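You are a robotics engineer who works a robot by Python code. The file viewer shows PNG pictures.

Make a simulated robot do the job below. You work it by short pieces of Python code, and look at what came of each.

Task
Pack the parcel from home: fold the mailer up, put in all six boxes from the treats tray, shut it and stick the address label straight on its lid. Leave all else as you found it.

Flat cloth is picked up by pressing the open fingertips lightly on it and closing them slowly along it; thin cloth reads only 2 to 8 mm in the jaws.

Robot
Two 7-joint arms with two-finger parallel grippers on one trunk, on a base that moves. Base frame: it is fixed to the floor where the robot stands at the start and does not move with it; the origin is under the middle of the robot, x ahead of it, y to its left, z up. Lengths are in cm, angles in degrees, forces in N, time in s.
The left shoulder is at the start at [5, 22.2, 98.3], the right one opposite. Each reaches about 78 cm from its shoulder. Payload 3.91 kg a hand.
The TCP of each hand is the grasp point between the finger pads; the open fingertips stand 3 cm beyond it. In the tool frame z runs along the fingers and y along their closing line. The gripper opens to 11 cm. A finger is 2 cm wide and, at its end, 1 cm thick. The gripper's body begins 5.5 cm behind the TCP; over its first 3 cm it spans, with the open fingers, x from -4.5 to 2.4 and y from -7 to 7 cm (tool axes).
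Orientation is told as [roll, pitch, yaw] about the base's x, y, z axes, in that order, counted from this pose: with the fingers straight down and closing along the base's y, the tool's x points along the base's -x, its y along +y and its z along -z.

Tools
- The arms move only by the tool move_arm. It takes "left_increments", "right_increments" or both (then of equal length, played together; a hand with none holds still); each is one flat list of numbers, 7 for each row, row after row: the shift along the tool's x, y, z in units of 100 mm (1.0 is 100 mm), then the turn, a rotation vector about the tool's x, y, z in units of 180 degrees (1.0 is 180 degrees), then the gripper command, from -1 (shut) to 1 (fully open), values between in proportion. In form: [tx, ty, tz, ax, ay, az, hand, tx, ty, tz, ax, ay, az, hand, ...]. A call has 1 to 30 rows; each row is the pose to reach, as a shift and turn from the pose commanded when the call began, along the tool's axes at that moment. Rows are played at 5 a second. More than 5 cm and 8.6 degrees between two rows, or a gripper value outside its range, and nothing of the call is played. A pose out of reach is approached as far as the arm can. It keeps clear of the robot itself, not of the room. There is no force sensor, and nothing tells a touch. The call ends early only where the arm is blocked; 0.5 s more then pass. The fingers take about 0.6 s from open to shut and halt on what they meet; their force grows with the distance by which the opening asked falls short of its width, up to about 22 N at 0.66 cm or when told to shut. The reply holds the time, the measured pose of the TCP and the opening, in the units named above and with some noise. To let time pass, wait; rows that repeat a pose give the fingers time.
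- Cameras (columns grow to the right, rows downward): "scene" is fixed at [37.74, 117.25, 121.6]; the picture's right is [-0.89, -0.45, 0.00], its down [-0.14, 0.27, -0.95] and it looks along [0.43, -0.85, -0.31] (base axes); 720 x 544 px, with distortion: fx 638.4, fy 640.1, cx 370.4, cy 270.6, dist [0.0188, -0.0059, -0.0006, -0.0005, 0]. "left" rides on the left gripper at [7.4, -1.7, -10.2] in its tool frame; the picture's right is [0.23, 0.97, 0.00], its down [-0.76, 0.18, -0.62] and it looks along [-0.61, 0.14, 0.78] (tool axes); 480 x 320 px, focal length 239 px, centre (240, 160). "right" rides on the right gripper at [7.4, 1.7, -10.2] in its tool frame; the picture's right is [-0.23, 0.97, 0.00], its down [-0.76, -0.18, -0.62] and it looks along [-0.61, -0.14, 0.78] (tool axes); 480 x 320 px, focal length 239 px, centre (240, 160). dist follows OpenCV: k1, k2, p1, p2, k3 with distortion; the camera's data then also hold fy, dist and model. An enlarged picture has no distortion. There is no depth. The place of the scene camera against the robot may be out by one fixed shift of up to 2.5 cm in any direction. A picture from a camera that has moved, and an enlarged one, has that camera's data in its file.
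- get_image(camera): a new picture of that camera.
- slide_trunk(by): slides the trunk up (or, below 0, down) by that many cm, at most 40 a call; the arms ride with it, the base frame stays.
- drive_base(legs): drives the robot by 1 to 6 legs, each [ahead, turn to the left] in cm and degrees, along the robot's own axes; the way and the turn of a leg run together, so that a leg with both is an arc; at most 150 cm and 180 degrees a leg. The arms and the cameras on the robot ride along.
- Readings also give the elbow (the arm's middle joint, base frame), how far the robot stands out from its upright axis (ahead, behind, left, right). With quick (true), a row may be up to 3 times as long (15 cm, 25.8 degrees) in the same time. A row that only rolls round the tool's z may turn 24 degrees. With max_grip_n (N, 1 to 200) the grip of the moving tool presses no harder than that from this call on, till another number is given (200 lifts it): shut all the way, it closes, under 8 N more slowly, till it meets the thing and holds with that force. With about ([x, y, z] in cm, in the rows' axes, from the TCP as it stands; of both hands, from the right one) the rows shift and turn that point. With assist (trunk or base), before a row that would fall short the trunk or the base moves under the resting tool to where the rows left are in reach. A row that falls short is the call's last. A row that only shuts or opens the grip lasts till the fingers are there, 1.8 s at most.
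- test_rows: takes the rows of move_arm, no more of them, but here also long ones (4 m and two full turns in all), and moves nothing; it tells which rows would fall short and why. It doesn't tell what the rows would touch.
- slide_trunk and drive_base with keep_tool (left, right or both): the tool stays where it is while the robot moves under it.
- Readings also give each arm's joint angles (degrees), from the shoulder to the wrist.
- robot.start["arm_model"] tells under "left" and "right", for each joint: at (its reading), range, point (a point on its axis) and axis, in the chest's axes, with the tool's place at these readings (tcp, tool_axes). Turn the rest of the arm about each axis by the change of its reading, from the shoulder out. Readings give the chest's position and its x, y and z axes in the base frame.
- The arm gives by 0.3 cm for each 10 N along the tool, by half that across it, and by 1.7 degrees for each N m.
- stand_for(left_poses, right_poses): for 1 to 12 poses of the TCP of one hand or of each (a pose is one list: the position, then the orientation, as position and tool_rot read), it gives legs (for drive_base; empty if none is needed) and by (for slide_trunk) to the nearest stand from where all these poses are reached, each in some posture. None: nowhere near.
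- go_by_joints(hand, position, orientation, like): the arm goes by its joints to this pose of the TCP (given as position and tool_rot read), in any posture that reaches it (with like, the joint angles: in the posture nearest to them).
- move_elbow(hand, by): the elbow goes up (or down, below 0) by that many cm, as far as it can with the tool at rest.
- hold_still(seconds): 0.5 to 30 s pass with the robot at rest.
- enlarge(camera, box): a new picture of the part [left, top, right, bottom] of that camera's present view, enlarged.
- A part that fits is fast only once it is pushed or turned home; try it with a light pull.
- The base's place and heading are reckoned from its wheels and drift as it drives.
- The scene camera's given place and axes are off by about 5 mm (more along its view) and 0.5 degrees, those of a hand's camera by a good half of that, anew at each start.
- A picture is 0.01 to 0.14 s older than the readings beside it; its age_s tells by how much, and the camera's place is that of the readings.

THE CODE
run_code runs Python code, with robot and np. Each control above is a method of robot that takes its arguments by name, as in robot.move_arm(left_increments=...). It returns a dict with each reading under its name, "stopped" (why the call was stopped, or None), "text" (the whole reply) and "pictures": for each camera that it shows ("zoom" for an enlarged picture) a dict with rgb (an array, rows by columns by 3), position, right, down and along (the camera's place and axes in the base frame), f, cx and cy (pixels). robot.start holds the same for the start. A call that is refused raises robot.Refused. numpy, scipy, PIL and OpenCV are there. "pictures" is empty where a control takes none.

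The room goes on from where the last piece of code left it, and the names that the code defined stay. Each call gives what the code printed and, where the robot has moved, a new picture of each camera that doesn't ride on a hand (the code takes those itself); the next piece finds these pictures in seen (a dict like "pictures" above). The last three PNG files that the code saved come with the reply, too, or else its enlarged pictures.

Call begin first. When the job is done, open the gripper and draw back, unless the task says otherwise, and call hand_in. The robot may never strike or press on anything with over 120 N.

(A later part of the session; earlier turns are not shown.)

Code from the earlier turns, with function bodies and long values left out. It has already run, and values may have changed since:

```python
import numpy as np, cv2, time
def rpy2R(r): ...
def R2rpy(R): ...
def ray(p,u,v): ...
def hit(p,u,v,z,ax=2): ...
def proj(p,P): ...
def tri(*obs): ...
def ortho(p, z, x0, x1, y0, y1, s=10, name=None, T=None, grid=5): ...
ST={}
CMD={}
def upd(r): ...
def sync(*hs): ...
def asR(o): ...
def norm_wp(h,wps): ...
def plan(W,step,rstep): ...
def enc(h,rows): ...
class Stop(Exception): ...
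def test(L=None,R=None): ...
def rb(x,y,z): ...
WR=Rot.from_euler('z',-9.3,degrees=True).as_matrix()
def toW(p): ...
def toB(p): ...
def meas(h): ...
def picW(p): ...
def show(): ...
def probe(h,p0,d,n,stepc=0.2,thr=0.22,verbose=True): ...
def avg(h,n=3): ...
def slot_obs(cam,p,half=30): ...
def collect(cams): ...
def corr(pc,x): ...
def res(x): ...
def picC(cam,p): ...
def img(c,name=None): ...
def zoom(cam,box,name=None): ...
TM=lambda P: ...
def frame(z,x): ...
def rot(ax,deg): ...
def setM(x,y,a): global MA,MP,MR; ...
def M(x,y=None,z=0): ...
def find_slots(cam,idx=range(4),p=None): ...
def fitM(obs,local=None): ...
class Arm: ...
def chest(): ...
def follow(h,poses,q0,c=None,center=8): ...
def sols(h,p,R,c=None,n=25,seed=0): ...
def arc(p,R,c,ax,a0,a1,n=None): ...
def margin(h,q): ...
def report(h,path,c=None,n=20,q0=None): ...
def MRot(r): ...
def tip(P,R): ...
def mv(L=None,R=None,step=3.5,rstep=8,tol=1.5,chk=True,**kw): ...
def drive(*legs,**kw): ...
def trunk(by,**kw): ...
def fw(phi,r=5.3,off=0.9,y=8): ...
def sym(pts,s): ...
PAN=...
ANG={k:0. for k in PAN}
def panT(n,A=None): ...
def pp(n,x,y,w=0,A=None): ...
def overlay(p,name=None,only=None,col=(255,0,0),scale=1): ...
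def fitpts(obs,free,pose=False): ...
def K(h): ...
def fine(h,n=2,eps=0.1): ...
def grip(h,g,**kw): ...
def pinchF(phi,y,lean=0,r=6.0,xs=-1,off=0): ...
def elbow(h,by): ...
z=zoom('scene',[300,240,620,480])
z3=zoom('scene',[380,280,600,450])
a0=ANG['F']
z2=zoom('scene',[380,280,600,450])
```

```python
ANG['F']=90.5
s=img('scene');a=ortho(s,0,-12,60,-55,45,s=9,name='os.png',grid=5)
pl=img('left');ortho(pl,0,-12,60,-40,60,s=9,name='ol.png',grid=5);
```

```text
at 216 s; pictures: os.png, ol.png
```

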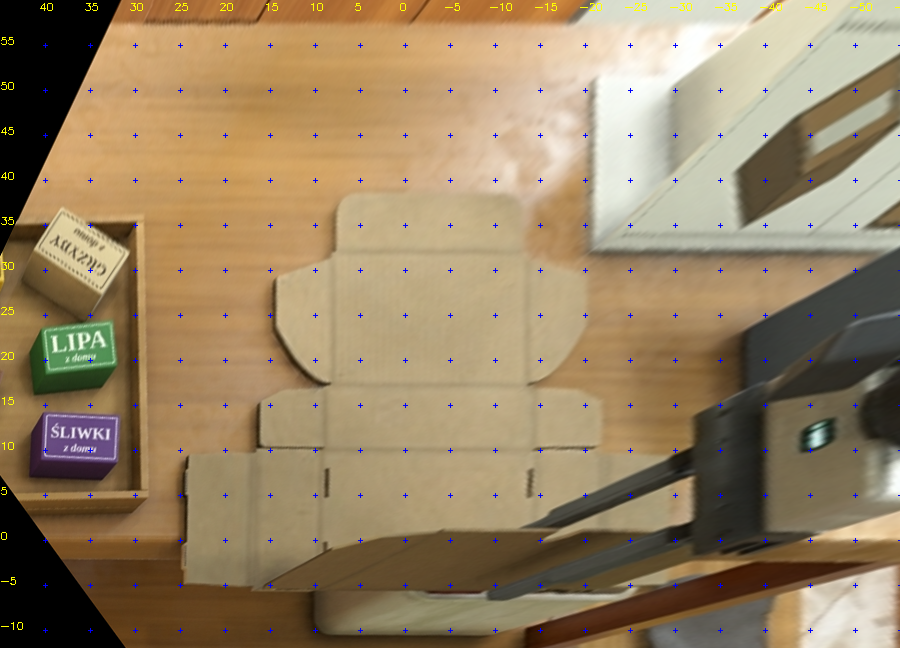

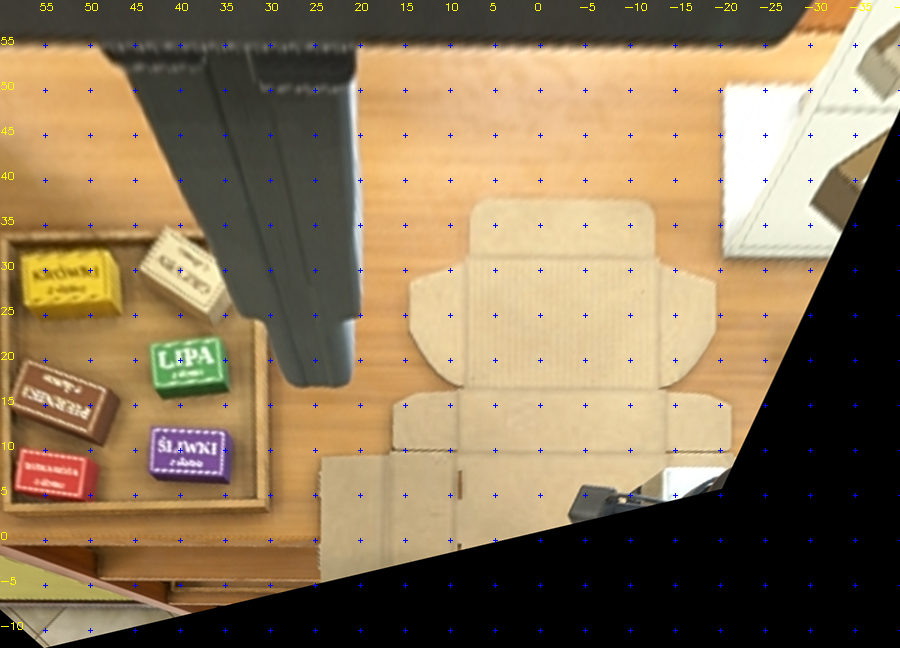

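```python
from scipy.spatial import ConvexHull
OBST={'card':(31.5,52,-70,-20.5),'disp':(12.3,24,-50,-37.3),'tray':(3,35,30,62)}
def clear2d(only=None):
    P=[]
    for n in only or PAN:
        Q=np.array([pp(n,x,y) for x,y in PAN[n][3]])
        for a,b in zip(Q,np.roll(Q,-1,0)):P.append(a+(b-a)*np.linspace(0,1,20)[:,None])
    P=np.concatenate(P);o={}
    for k,(x0,x1,y0,y1) in OBST.items():
        o[k]=round(float(np.hypot(np.maximum(0,np.maximum(x0-P[:,0],P[:,0]-x1)),np.maximum(0,np.maximum(y0-P[:,1],P[:,1]-y1))).min()),1)
    return o
keep=(MP[0],MP[1],MA)
way=np.array([keep,(-1.5,0,-8),(-2,1,-25),(-1,3,-45),(2,4,-60),(6,4,-70)])
for a,b in zip(way,way[1:]):
    for t in (.33,.66,1):
        setM(*(a+(b-a)*t));print((a+(b-a)*t),clear2d())
def pinchEar(beta,s=-1,l=30,r=5.0,y=16.2,back=0,cam=1):
    b=np.radians(beta);up=np.array([np.cos(b),0,np.sin(b)]);out=np.array([0,s,0.]);L=np.radians(l)
    z=-np.sin(L)*up-np.cos(L)*out;x=cam*(np.cos(L)*up-np.sin(L)*out)
    return (M(np.array([7.55,0,0.12])+up*r+out*y-z*back),MR@frame(z,x))
path=[pinchEar(0,back=7)]+[pinchEar(b) for b in range(0,121,10)]
print(path[0][0],path[1][0],path[-1][0])
report('right',path,n=25)
setM(*keep)
```

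```text
[ 0.88 -1.42 -2.72] {'card': 5.1, 'disp': 10.7, 'tray': 4.7}
[-0.29 -0.72 -5.32] {'card': 6.4, 'disp': 12.5, 'tray': 4.2}
[-1.5  0.  -8. ] {'card': 5.6, 'disp': 14.6, 'tray': 3.8}
[ -1.67   0.33 -13.61] {'card': 3.2, 'disp': 15.0, 'tray': 3.1}
[ -1.83   0.66 -19.22] {'card': 2.6, 'disp': 13.3, 'tray': 2.4}
[ -2.   1. -25.] {'card': 3.6, 'disp': 11.9, 'tray': 2.0}
[ -1.67   1.66 -31.6 ] {'card': 4.0, 'disp': 10.8, 'tray': 2.1}
[ -1.34   2.32 -38.2 ] {'card': 4.1, 'disp': 10.1, 'tray': 2.5}
[ -1.   3. -45.] {'card': 3.8, 'disp': 8.4, 'tray': 3.3}
[ -0.01   3.33 -49.95] {'card': 2.7, 'disp': 7.3, 'tray': 4.3}
[  0.98   3.66 -54.9 ] {'card': 2.3, 'disp': 6.4, 'tray': 5.4}
[  2.   4. -60.] {'card': 3.4, 'disp': 5.8, 'tray': 6.7}
[  3.32   4.   -63.3 ] {'card': 3.6, 'disp': 5.5, 'tray': 7.9}
[  4.64   4.   -66.6 ] {'card': 3.8, 'disp': 5.2, 'tray': 9.1}
[  6.   4. -70.] {'card': 4.1, 'disp': 5.1, 'tray': 10.4}
[ -9.43 -18.7    0.12] [ -4.93 -13.33   0.12] [-7.5  -6.29  4.45]
  right q0 [ -13.   -7.   31.  115.   89.  -82. -170.] q1 [  39.   33.  -79.  137.  -19.  -96. -138.] el [-46. -18.  -3.] [-24. -36.   6.] mar 2 err 
  right q0 [ -7.  71. -40. 115.  33.  30. -77.] q1 [  47.   34.  -87.  137.  -16.  -98. -131.] el [-41. -49.  15.] [-22. -36.   9.] mar 3 err 
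  right q0 [  53.   76. -109.  115. -120.  -43.   83.] q1 [  66.   33. -104.  137.   -7. -101. -115.] el [-34. -49.  21.] [-17. -35.  15.] mar 3 err
at 216 s; pictures: none, as the robot has not moved
```

```python
mv(R=[pinchF(90.5,-3,r=5.4)]);print(grip('right',0))
W=[]
for a,b in zip(way,way[1:]):
    for t in (.5,1):
        setM(*(a+(b-a)*t));p,R=pinchF(90.5,-3,r=5.4);W.append((p+[0,0,0.1],R))
mv(R=W,step=1.5,rstep=3.5)
grip('right',3)
mv(R=[pinchF(90,-3,r=16)])
fitM(find_slots('scene')+find_slots('left'));show()
z2=zoom('scene',[260,220,640,480]);overlay(z2,'z2.png');
```

```text
0.3
Traceback (most recent call last):
  File "code40", line 9, in <module>
    fitM(find_slots('scene')+find_slots('left'));show()
    ~~~~^^^^^^^^^^^^^^^^^^^^^^^^^^^^^^^^^^^^^^^^
  File "code20", line 35, in fitM
    s=least_squares(f,[MP[0],MP[1],MA]);setM(*s.x);print('M',s.x,'res',np.abs(s.fun).max().round(2),[i for i,_ in obs])
  File "code20", line 34, in <lambda>
    f=lambda x:(A@rot('z',x[2])[:2,:2].T+x[:2]-B).ravel()
                ~^~~~~~~~~~~~~~~~~~~~~~~
ValueError: matmul: Input operand 1 has a mismatch in its core dimension 0, with gufunc signature (n?,k),(k,m?)->(n?,m?) (size 2 is different from 0)
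at 225 s; pictures: scene, 417_zoom.png, 419_zoom.png, 420_zoom.png
```

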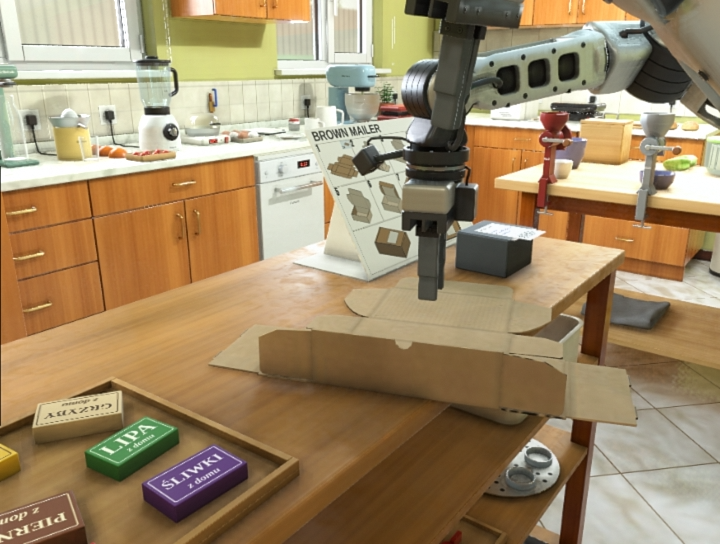

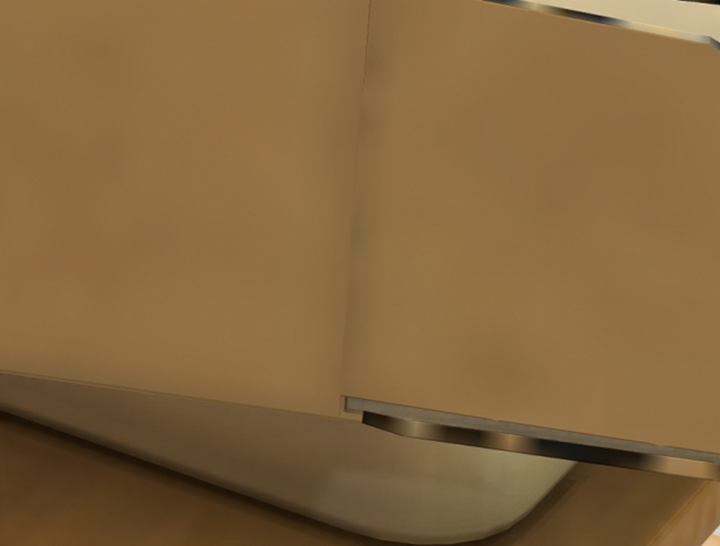

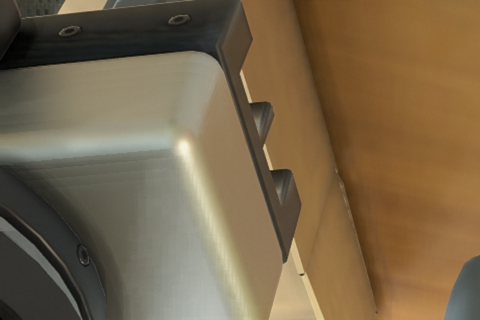

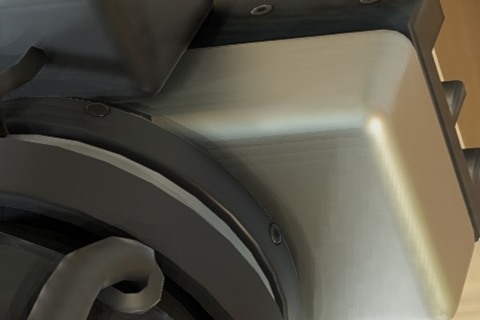

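```python
z2=zoom('scene',[190,220,660,480]);overlay(z2,'z1.png')
mv(R=[([-2,-8,20],None,3)])
def gbj(h,p,R,like=None):
    a=dict(hand=h,position=[float(v) for v in toB(p)],orientation=[float(v) for v in R2rpy(WR@asR(R))])
    if like is not None:a['like']=[float(v) for v in like]
    r=upd(robot.go_by_joints(**a));sync(h);print(h,ST[h+'_joint angles'],r['stopped'])
p,R=pinchEar(0,back=8)
print(test(R=[([-8,-20,16],rpy2R([0,0,-220+360])),(p+[0,0,12],R),(p,R)]))
show()
for q,el in sols('right',p+[0,0,10],R,n=25):print(q.round(),el.round())
```

```text
every row is in reach
left pos [-6.28 19.79 36.07] rot [ -0.2 -10.   -0.2] open 0.0 err [-0.28 -0.21  0.07] J [143.8, 40.2, -106.2, 94.8, -56.1, 100.4, -127.3] elb [-26.65  41.28  45.28]
right pos [-1.91 -7.9  20.08] rot [   0.1    0.2 -160.1] open 2.97 err [0.09 0.1  0.08] J [129.9, 23.2, -119.4, 93.6, -54.0, 78.7, 37.3] elb [-18.46 -30.94  43.16]
t 226.5 chest [-45.94   1.36  26.34] stopped None
[   6.  -20.   47.  131. -101.  106.   30.] [-37. -12.  -2.]
[  10.  -23.   51.  131.   76. -111. -152.] [-35. -11.  -1.]
[-24.  26.  20. 131. -75.  50.  28.] [-50. -35.   1.]
[ -16.    9.   27.  131.   95.  -69. -148.] [-47. -26.  -2.]
[ 107.   93. -147.  131.   52.   28.  -82.] [-41. -51.  25.]
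[-36.  58.  11. 131. 150. -21. 172.] [-48. -46.  13.]
[-53.  83.  15. 131.  44.  25. -75.] [-42. -50.  23.]
[  8.  92. -49. 131.  58.  32. -87.] [-40. -51.  26.]
[  79.   92. -120.  131. -126.  -30.   96.] [-40. -51.  25.]
at 226 s; pictures: scene, z1.png
```

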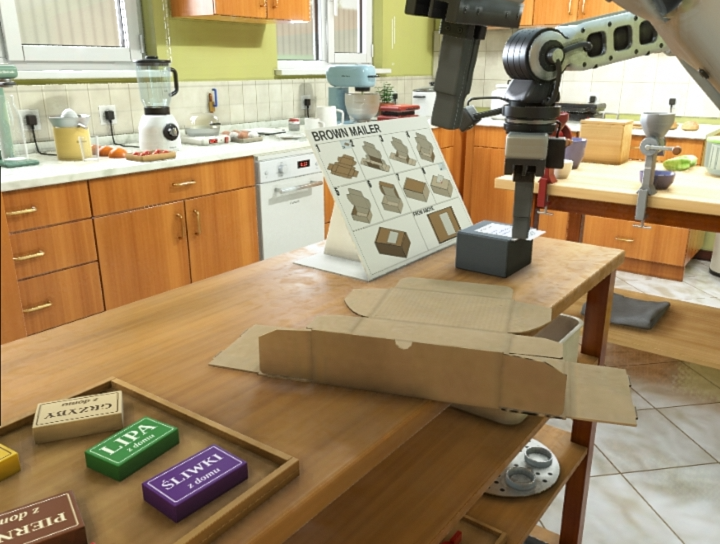

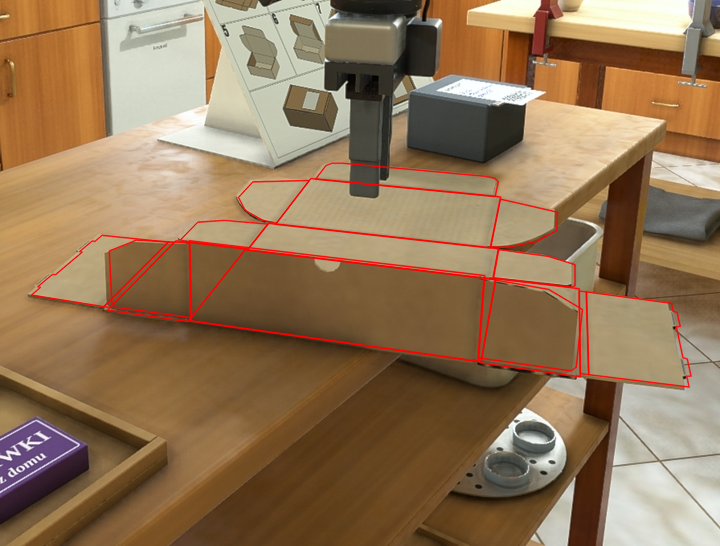

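```python
p,R=pinchEar(0,back=8)
pre=[([-8,-20,16],rpy2R([0,0,140])),(p+[0,0,12],R),(p,R)]
t=test(R=pre+[pinchEar(b) for b in range(0,116,8)]);print(t)
if 'fall short' not in t:
    mv(R=pre);print(fine('right'));show()
    overlay(img('right'),'r.png',scale=2);overlay(zoom('scene',[440,240,720,460]),'z1.png')
```

```text
right hand would fall short: row 10, 11, 12, 13, 14, 15, 16, 17, 18 (row 10: joint 3, 7 at its end (1 is at the shoulder); short by 0.9 cm and 9.0 degrees; another posture of the arm reaches the last pose; with assist the robot looks for a place from which the rows are in reach)
at 226 s; pictures: scene
```

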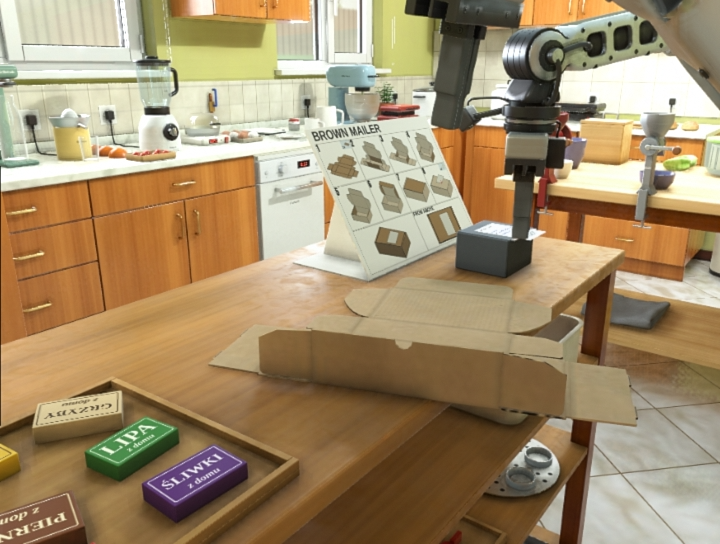

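```python
p,R=pinchEar(0,back=8)
gbj('right',p+[0,-3,22],R,like=[8,92,-49,131,58,32,-87])
pre=[(p+[0,0,12],R),(p,R)]
t=test(R=pre+[pinchEar(b) for b in range(0,121,8)]);print(t)
if 'fall short' not in t:
    mv(R=pre);print(fine('right'));show()
    overlay(img('right'),'r.png',scale=2);overlay(zoom('scene',[440,240,720,460]),'z1.png')
```

```text
right [21.9, 115.5, -46.6, 137.4, 60.1, 36.2, -64.6] None
every row is in reach
[0.05 0.09 0.03]
left pos [-6.27 19.77 36.08] rot [ -0.1 -10.   -0.3] open 0.0 err [-0.27 -0.23  0.08] J [143.6, 40.2, -106.0, 94.7, -56.2, 100.5, -127.3] elb [-26.03  41.22  45.32]
right pos [-10.03 -19.37   0.15] rot [-90.2  -0.2 139.8] open 2.97 err [0.05 0.09 0.03] J [10.8, 77.1, -62.2, 115.4, 46.1, 36.6, -87.0] elb [-38.67 -49.63  18.07]
t 235.2 chest [-45.93   1.34  26.33] stopped None
at 235 s; pictures: scene, r.png, z1.png
```

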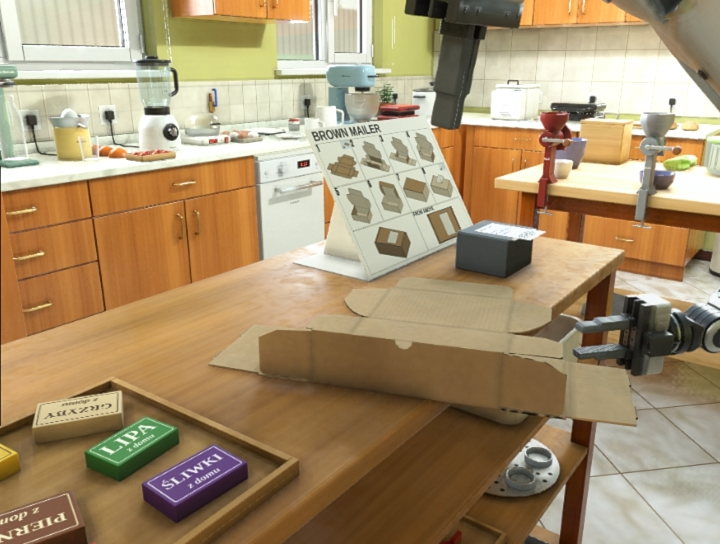

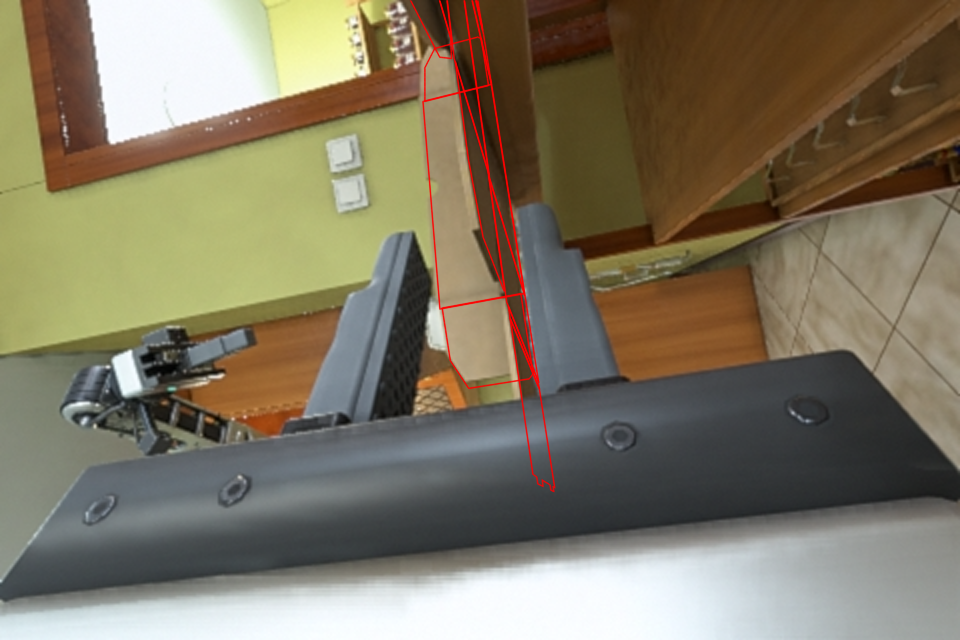

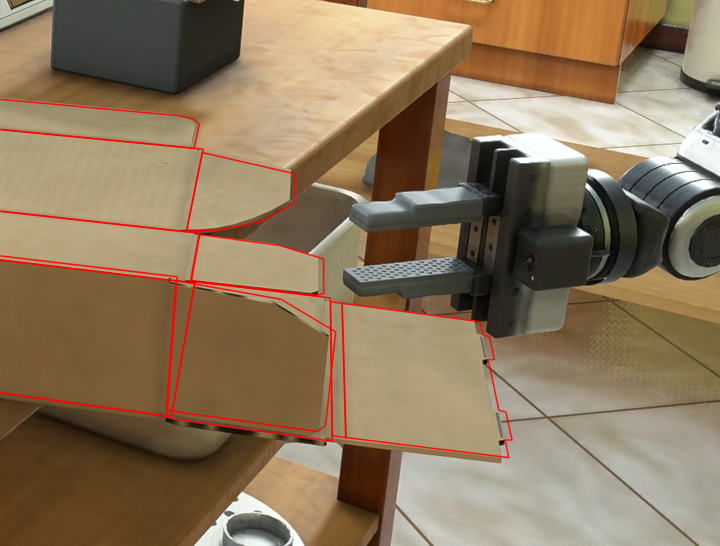

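```python
mv(R=[pinchEar(0)],step=2);print(grip('right',0))
mv(R=[pinchEar(b) for b in range(5,46,5)]);show()
ANG['B']=45
overlay(zoom('scene',[240,170,680,470]),'z1.png');overlay(img('left'),'l.png',scale=2);
```

```text
0.23
left pos [-6.26 19.77 36.08] rot [ -0.1 -10.   -0.3] open 0.0 err [-0.26 -0.23  0.08] J [143.7, 40.1, -106.0, 94.6, -56.2, 100.6, -127.3] elb [-26.65  41.3   45.25]
right pos [ -5.38 -12.06   3.68] rot [-63.5  37.6 149.2] open 0.23 err [ 0.06 -0.1   0.02] J [5.5, 58.1, -32.8, 131.6, 30.4, -26.1, -109.9] elb [-37.53 -45.3    9.96]
t 239.6 chest [-45.98   1.36  26.09] stopped None
at 240 s; pictures: scene, z1.png, l.png
```

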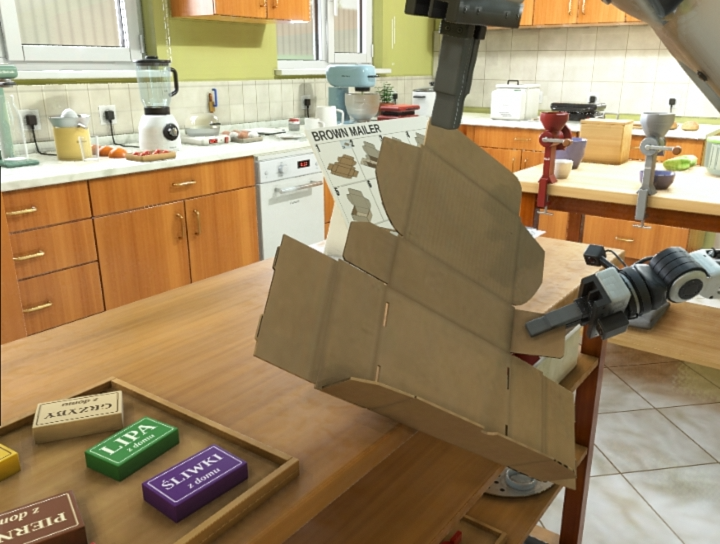

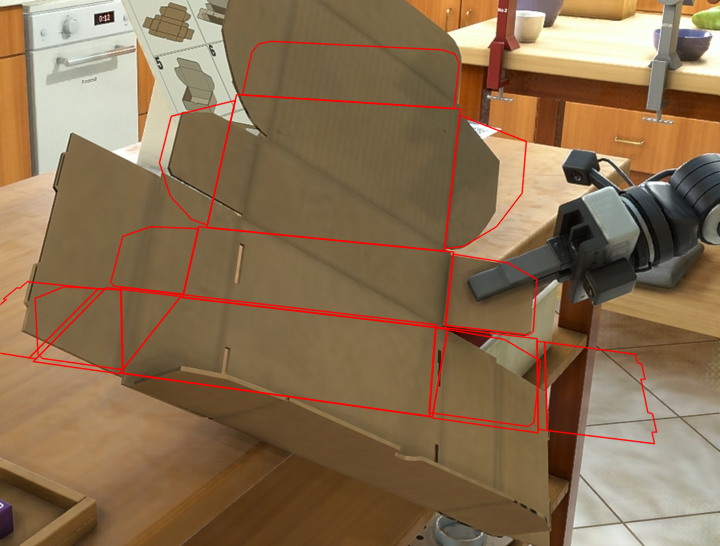

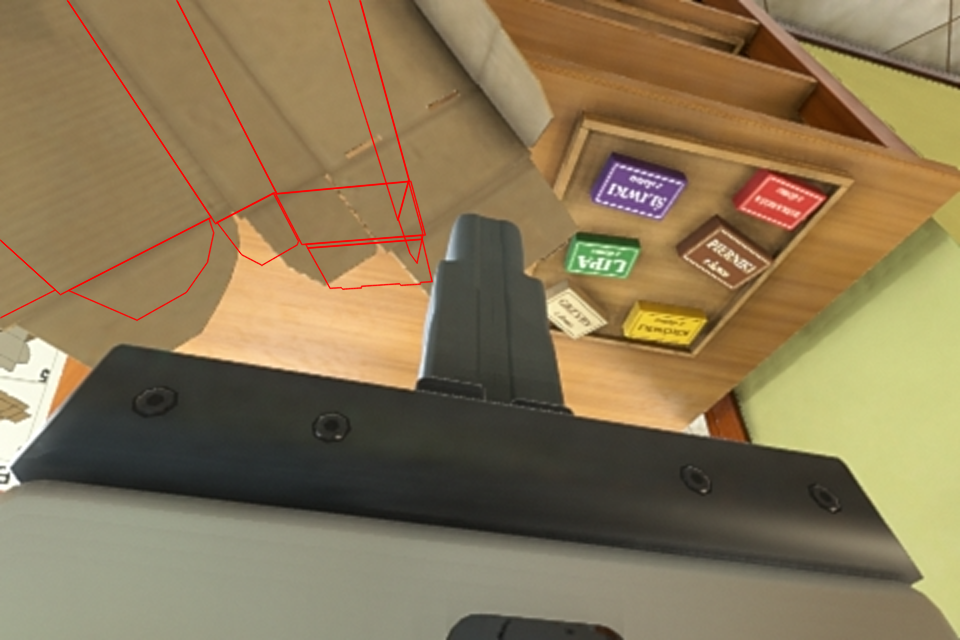

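```python
mv(R=[pinchEar(b) for b in list(range(41,-1,-4))+[0]]);show()
ANG['B']=0
overlay(zoom('scene',[190,190,680,490]),'z1.png');overlay(img('left'),'l.png',scale=2);
```

```text
left pos [-6.27 19.78 36.07] rot [ -0.1 -10.   -0.3] open 0.0 err [-0.27 -0.22  0.07] J [143.6, 40.2, -106.0, 94.8, -56.2, 100.5, -127.3] elb [-26.44  41.17  45.47]
right pos [ -4.95 -13.39   0.16] rot [-90.1   0.1 139.9] open 0.23 err [-0.02 -0.06  0.04] J [20.3, 63.9, -63.0, 112.1, 48.5, 23.2, -89.9] elb [-34.85 -47.07  12.78]
t 242.3 chest [-45.97   1.44  26.19] stopped None
at 242 s; pictures: scene, z1.png, l.png
```

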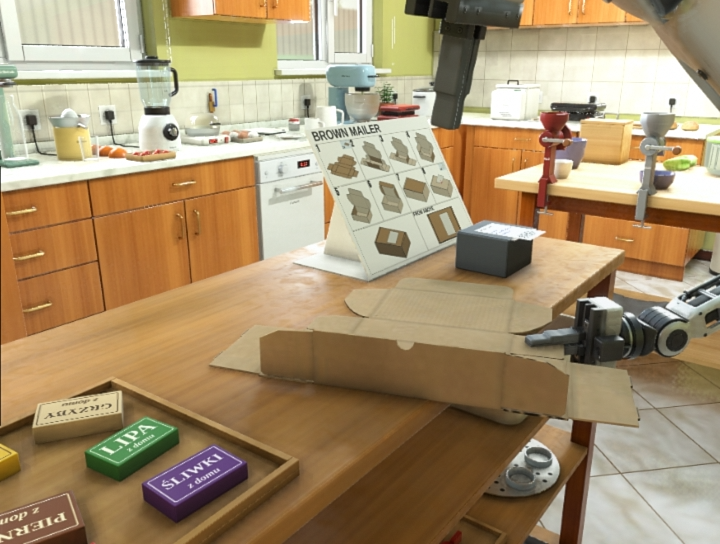

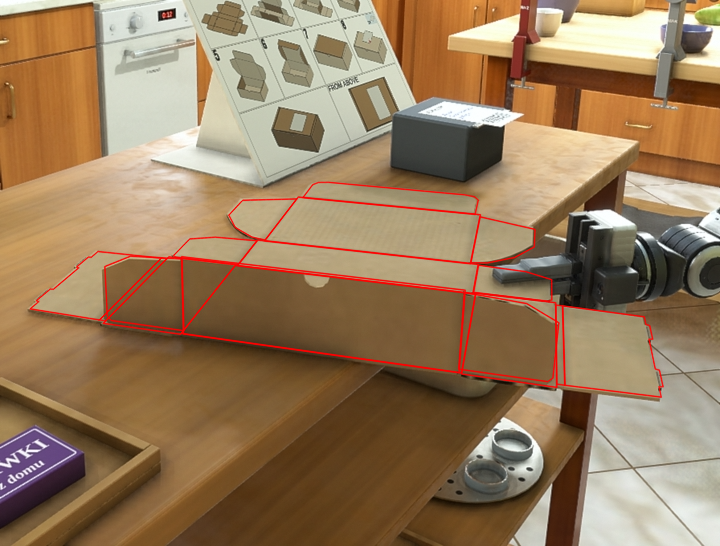

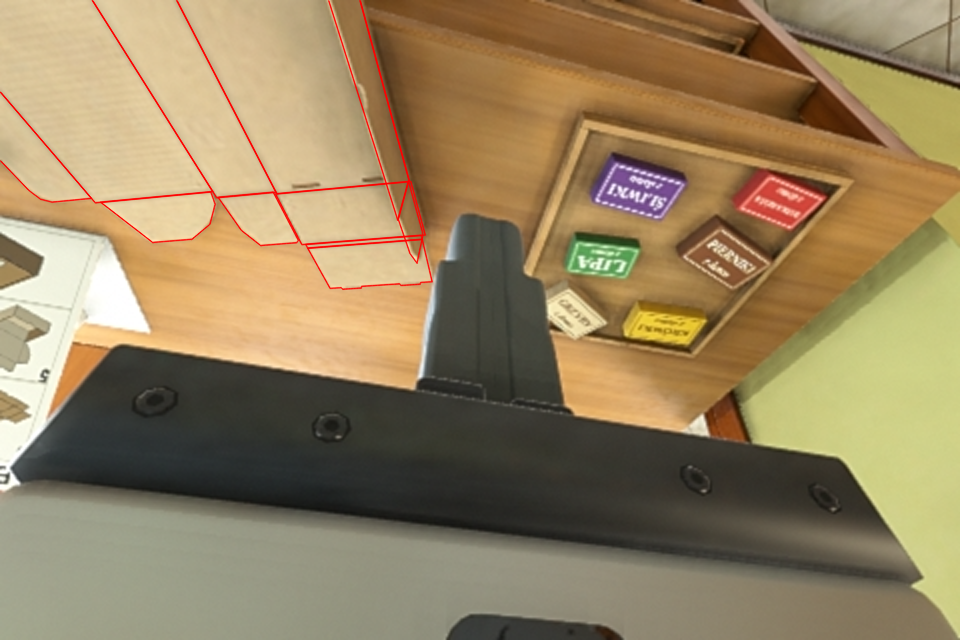

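```python
def press(h,P,R,g=0,depth=0.5,up=6,z0=0.3):
    R=asR(R);P=np.array([P[0],P[1],z0]);k=K(h)
    mv(**{k:[(tip(P+[0,0,up],R),R,g),(tip(P+[0,0,0.7],R),)]});e=meas(h)[0]-CMD[h][0]
    mv(**{k:[(tip(P-[0,0,depth],R)-[0,0,e[2]],)]},step=0.6);print('press',meas(h)[0]+3*R[:,2],'e',e)
mv(L=[(M(0.5,2,22),[0,0,-30],0)])
press('left',M(1,2),[0,0,-30])
mv(R=[pinchEar(b) for b in range(5,46,5)]);show()
ANG['B']=45
overlay(zoom('scene',[240,170,680,470]),'z1.png');
```

```text
press [8.3  3.63 0.41] e [ 0.04 -0.14 -0.07]
left pos [8.29 3.59 3.43] rot [  0.2  -0.  -30.1] open 0.0 err [ 0.07 -0.15  0.56] J [97.6, 3.2, -114.4, 56.8, -70.0, 74.7, -160.9] elb [-11.33  23.41  29.23]
right pos [ -5.51 -12.06   3.79] rot [-63.6  37.4 148.8] open 0.23 err [-0.08 -0.11  0.13] J [2.7, 55.3, -28.9, 131.9, 33.4, -28.4, -114.7] elb [-38.18 -44.68   8.59]
t 249.1 chest [-46.08   1.3   26.13] stopped None
at 249 s; pictures: scene, z1.png
```

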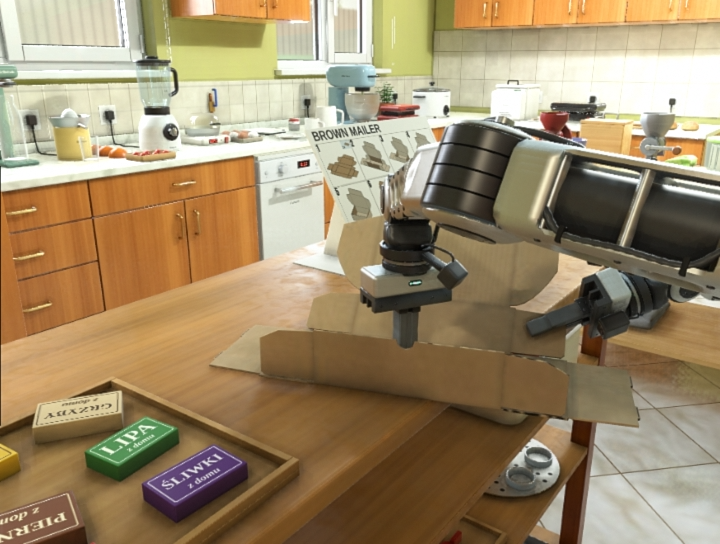

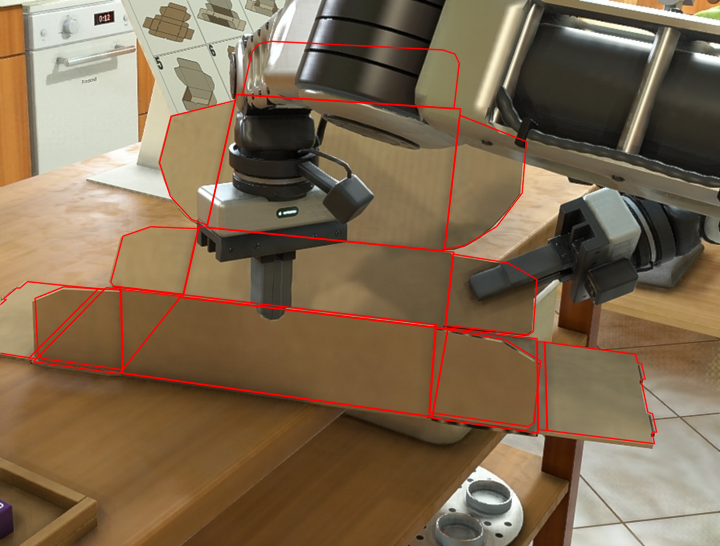

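```python
mv(R=[pinchEar(b) for b in range(50,86,5)])
mv(L=[(M(0.5,2,12),),(M(-16,0,20),),([-6,26,30],[0,-10,-30])])
ANG['B']=85;overlay(zoom('scene',[240,120,680,470]),'z1.png');
mv(R=[pinchEar(b) for b in list(range(90,116,5))+[116]]);show()
ANG['B']=116
overlay(zoom('scene',[240,120,680,470]),'z2.png');overlay(img('left'),'l.png',scale=2);
```

```text
left pos [-6.04 25.87 30.06] rot [  0.1  -9.8 -30.2] open 0.0 err [-0.04 -0.13  0.06] J [136.4, 55.4, -104.8, 103.3, -62.3, 97.9, -161.6] elb [-27.97  47.01  39.25]
right pos [-7.25 -6.66  4.86] rot [  44.4   51.5 -122.6] open 0.23 err [ 0.14 -0.08  0.25] J [23.6, 30.9, -63.2, 138.2, -21.0, -88.9, -148.1] elb [-29.54 -34.32   2.18]
t 255.9 chest [-46.11   1.37  26.25] stopped None
at 256 s; pictures: scene, z1.png, z2.png, l.png
```

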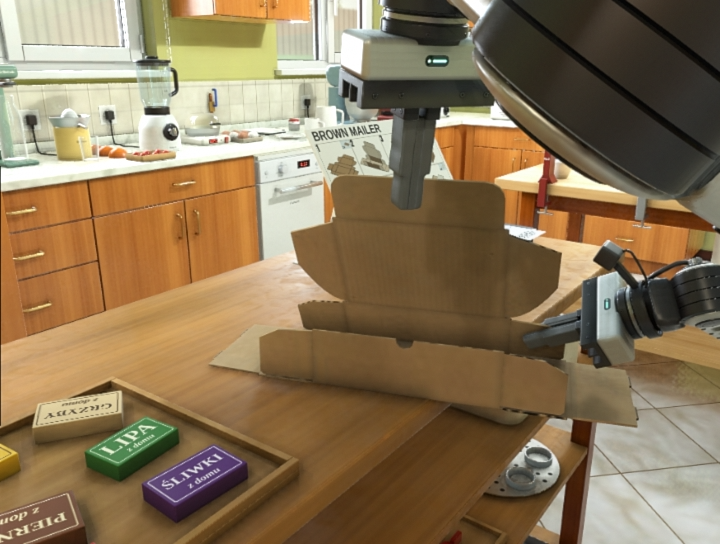

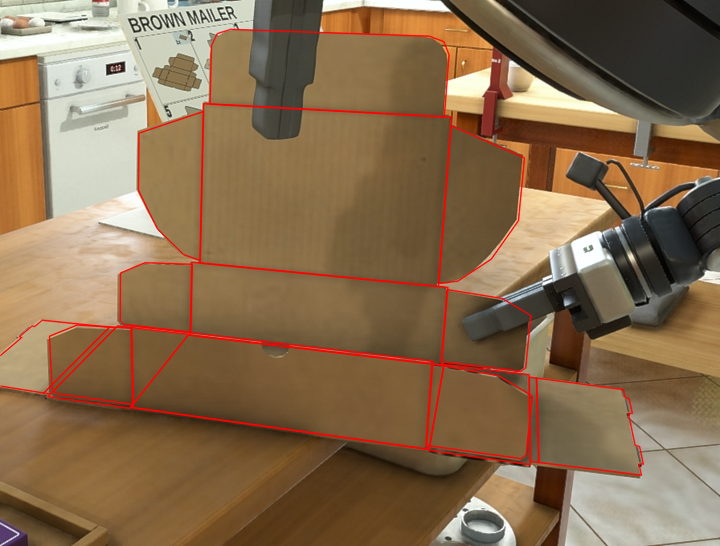

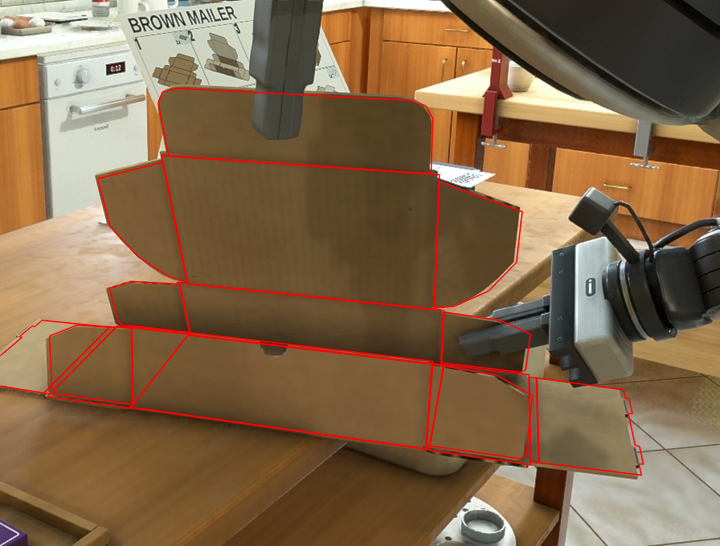

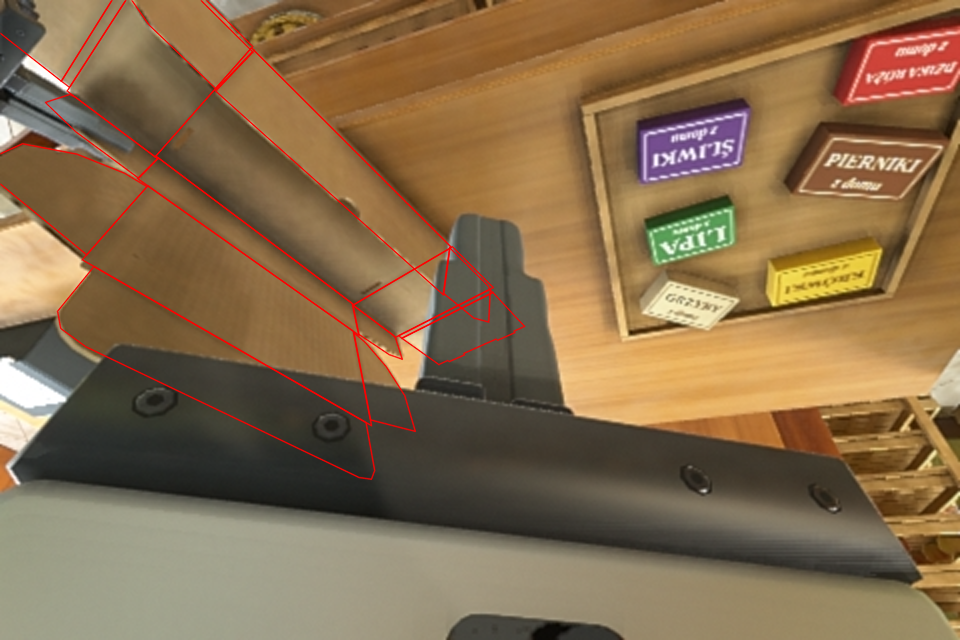

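```python
upd(robot.hold_still(seconds=25))
mv(R=[pinchEar(b) for b in (110,105,100,95,90)])
mv(R=[(None,None,g) for g in (1,2,3.5,3.5)])
ANG['B']=90
zs=zoom('scene',[240,120,680,470]);overlay(zs,'z2.png');pl=img('left');overlay(pl,'l.png',scale=2);
```

```text
at 284 s; pictures: scene, z2.png, l.png
```

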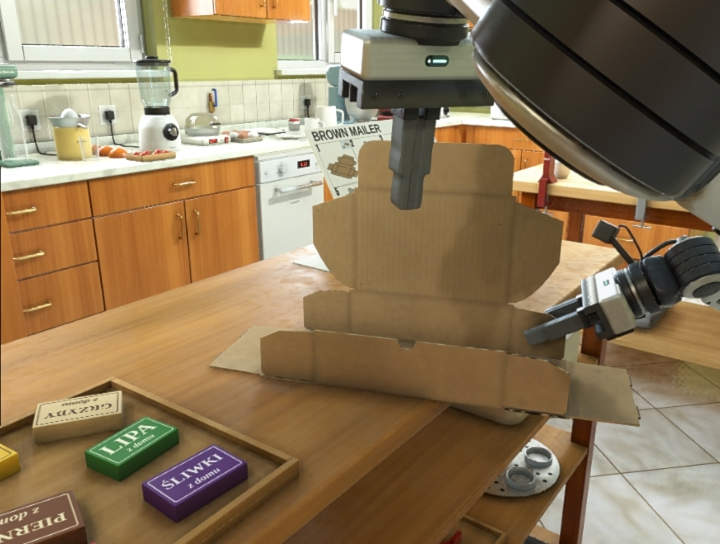

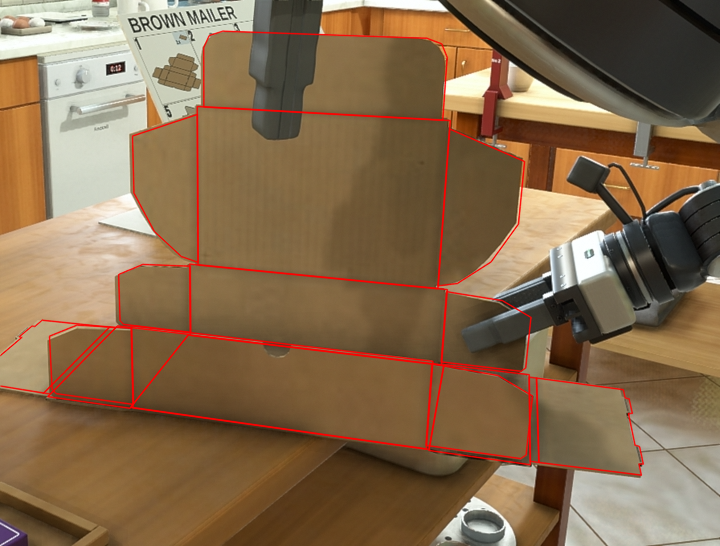

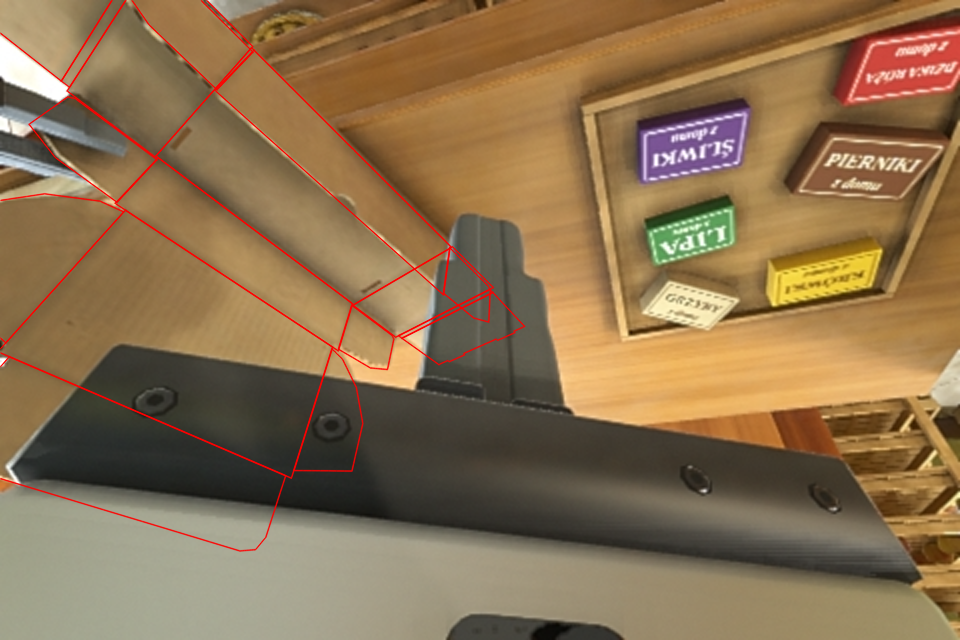

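```python
mv(R=[pinchEar(90,back=10)],step=2.5)
mv(R=[(CMD['right'][0]+[-3,-16,6],)])
mv(L=[pinchF(90,3,r=16,xs=1)+(3,),pinchF(90,3,r=5.4,xs=1)]);print(grip('left',0))
W=[];a=np.array([MP[0],MP[1],MA]);b=np.array([3.5,0,0])
for t in np.linspace(0,1,9)[1:]:
    setM(*(a+(b-a)*t));p,R=pinchF(90,3,r=5.4,xs=1);W.append((p+[0,0,0.05],R));print(clear2d(['base','OL','IL','OR','IR']))
mv(L=W,step=1.5,rstep=3.5)
grip('left',3)
mv(L=[pinchF(90,3,r=16,xs=1),([-4,14,28],[0,0,20],0)])
fitM(find_slots('scene')+find_slots('left'));show()
overlay(zoom('scene',[220,100,660,500]),'z1.png');overlay(img('left'),'l.png',scale=2);
```

```text
NOT RUN (chunk 0): right hand would fall short: row 1, 2, 3, 4 (row 1: joint 4 at its end (1 is at the shoulder); short by 1.4 cm and 0.0 degrees; the last pose is in reach with the trunk moved by -30.0 cm; with assist the robot looks for a place from which the rows are in reach)
Traceback (most recent call last):
  File "code49", line 1, in <module>
    mv(R=[pinchEar(90,back=10)],step=2.5)
    ~~^^^^^^^^^^^^^^^^^^^^^^^^^^^^^^^^^^^
  File "code24", line 12, in mv
    print('NOT RUN (chunk %d):'%i,t);raise Stop('test')
                                     ^^^^^^^^^^^^^^^^^^
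Stop: test
at 284 s; pictures: scene
```

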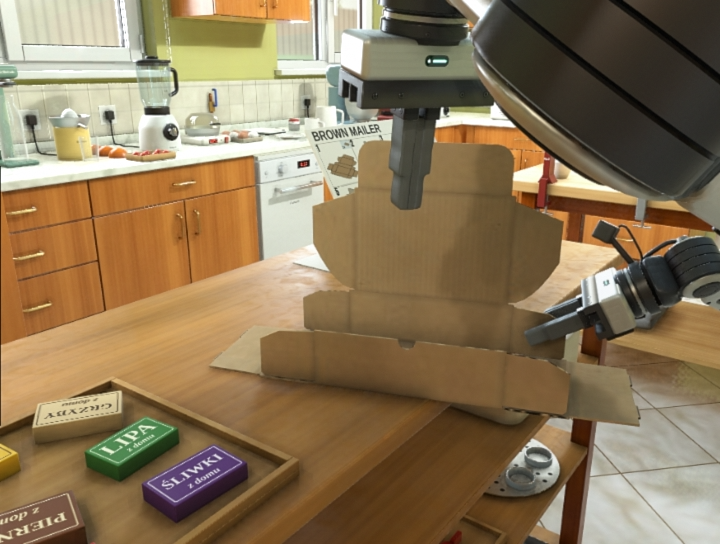

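```python
trunk(12,keep_tool='both');show()
p,R,g=CMD['right']
mv(R=[(p+MR@np.array([0,-6.5,0.8]),)],step=2.5)
mv(R=[(CMD['right'][0]+[0,-16,1],)]);show()
```

```text
trunk None [-46.03   1.41  38.29]
left pos [-6.05 25.97 30.01] rot [  0.1  -9.8 -30.2] open 0.0 err [0. 0. 0.] J [127.4, 61.8, -112.9, 116.8, -73.9, 82.9, -158.2] elb [-28.19  49.01  47.29]
right pos [-6.56 -8.84  5.18] rot [   0.1   60.3 -159.9] open 3.57 err [0. 0. 0.] J [4.5, 39.5, -50.7, 124.1, -17.3, -49.8, -125.7] elb [-37.86 -38.6   14.53]
t 286.1 chest [-46.03   1.41  38.29] stopped None
left pos [-6.09 26.08 30.06] rot [  0.1  -9.8 -30.2] open 0.0 err [-0.04  0.12  0.05] J [127.5, 61.8, -112.9, 116.7, -73.8, 83.0, -158.2] elb [-27.94  48.97  46.97]
right pos [-12.7  -26.93   6.94] rot [   0.    60.2 -160. ] open 3.57 err [-0.03  0.13 -0.04] J [-40.6, 85.7, -17.1, 131.1, -50.1, -31.6, -67.2] elb [-41.31 -50.47  34.82]
t 288.8 chest [-46.04   1.42  38.27] stopped None
at 289 s; pictures: scene
```

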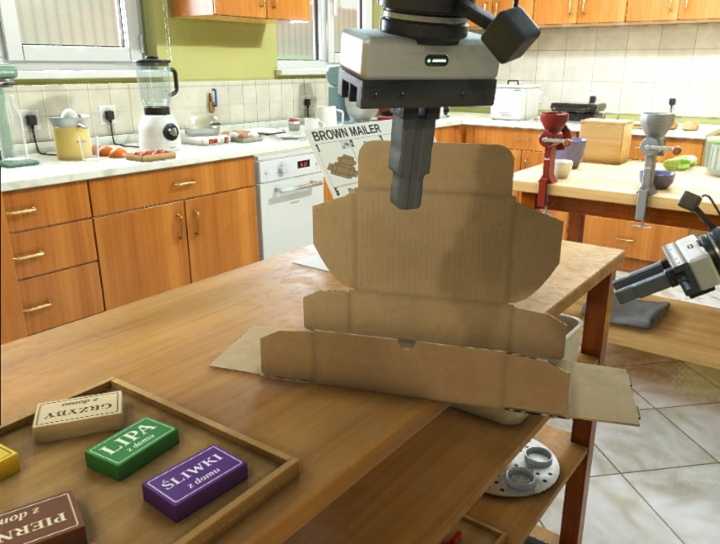

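```python
mv(R=[(CMD['right'][0]+[0,-8,14],)])
trunk(-9,keep_tool='both')
mv(L=[pinchF(90,3,r=16,xs=1)+(3,),pinchF(90,3,r=5.4,xs=1)]);print(grip('left',0))
W=[];a=np.array([MP[0],MP[1],MA]);b=np.array([3.5,0,0])
for t in np.linspace(0,1,9)[1:]:
    setM(*(a+(b-a)*t));p,R=pinchF(90,3,r=5.4,xs=1);W.append((p+[0,0,0.05],R));print(clear2d(['base','OL','IL','OR','IR']))
mv(L=W,step=1.5,rstep=3.5)
grip('left',3)
mv(L=[pinchF(90,3,r=16,xs=1),([-4,14,28],[0,0,20],0)])
fitM(find_slots('scene')+find_slots('left'));show()
overlay(zoom('scene',[220,100,660,500]),'z1.png');overlay(img('left'),'l.png',scale=2);
```

```text
trunk None [-45.94   1.38  29.34]
0.27
{'card': 25.8, 'disp': 31.3, 'tray': 7.6}
{'card': 27.0, 'disp': 28.5, 'tray': 5.3}
{'card': 27.5, 'disp': 25.5, 'tray': 3.5}
{'card': 27.3, 'disp': 21.8, 'tray': 2.3}
{'card': 26.5, 'disp': 17.9, 'tray': 1.6}
{'card': 24.9, 'disp': 14.5, 'tray': 1.6}
{'card': 22.9, 'disp': 11.9, 'tray': 2.2}
{'card': 20.4, 'disp': 10.9, 'tray': 3.1}
M [ 3.47 -0.37  0.28] res 0.15 [1, 2, 0, 1]
left pos [-4.02 14.1  27.92] rot [-0.2  0.2 19.8] open 0.0 err [-0.02  0.1  -0.08] J [127.9, 32.4, -106.6, 95.9, -58.0, 91.9, -100.9] elb [-19.91  37.84  44.81]
right pos [-12.44 -35.    21.02] rot [  -0.1   60.2 -160.3] open 3.57 err [ 0.09 -0.07 -0.08] J [15.8, 146.9, -54.2, 140.3, -102.6, -27.2, 28.8] elb [-46.6  -38.43  52.44]
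t 305.2 chest [-45.99   1.36  29.11] stopped None
at 305 s; pictures: scene, z1.png, l.png
```

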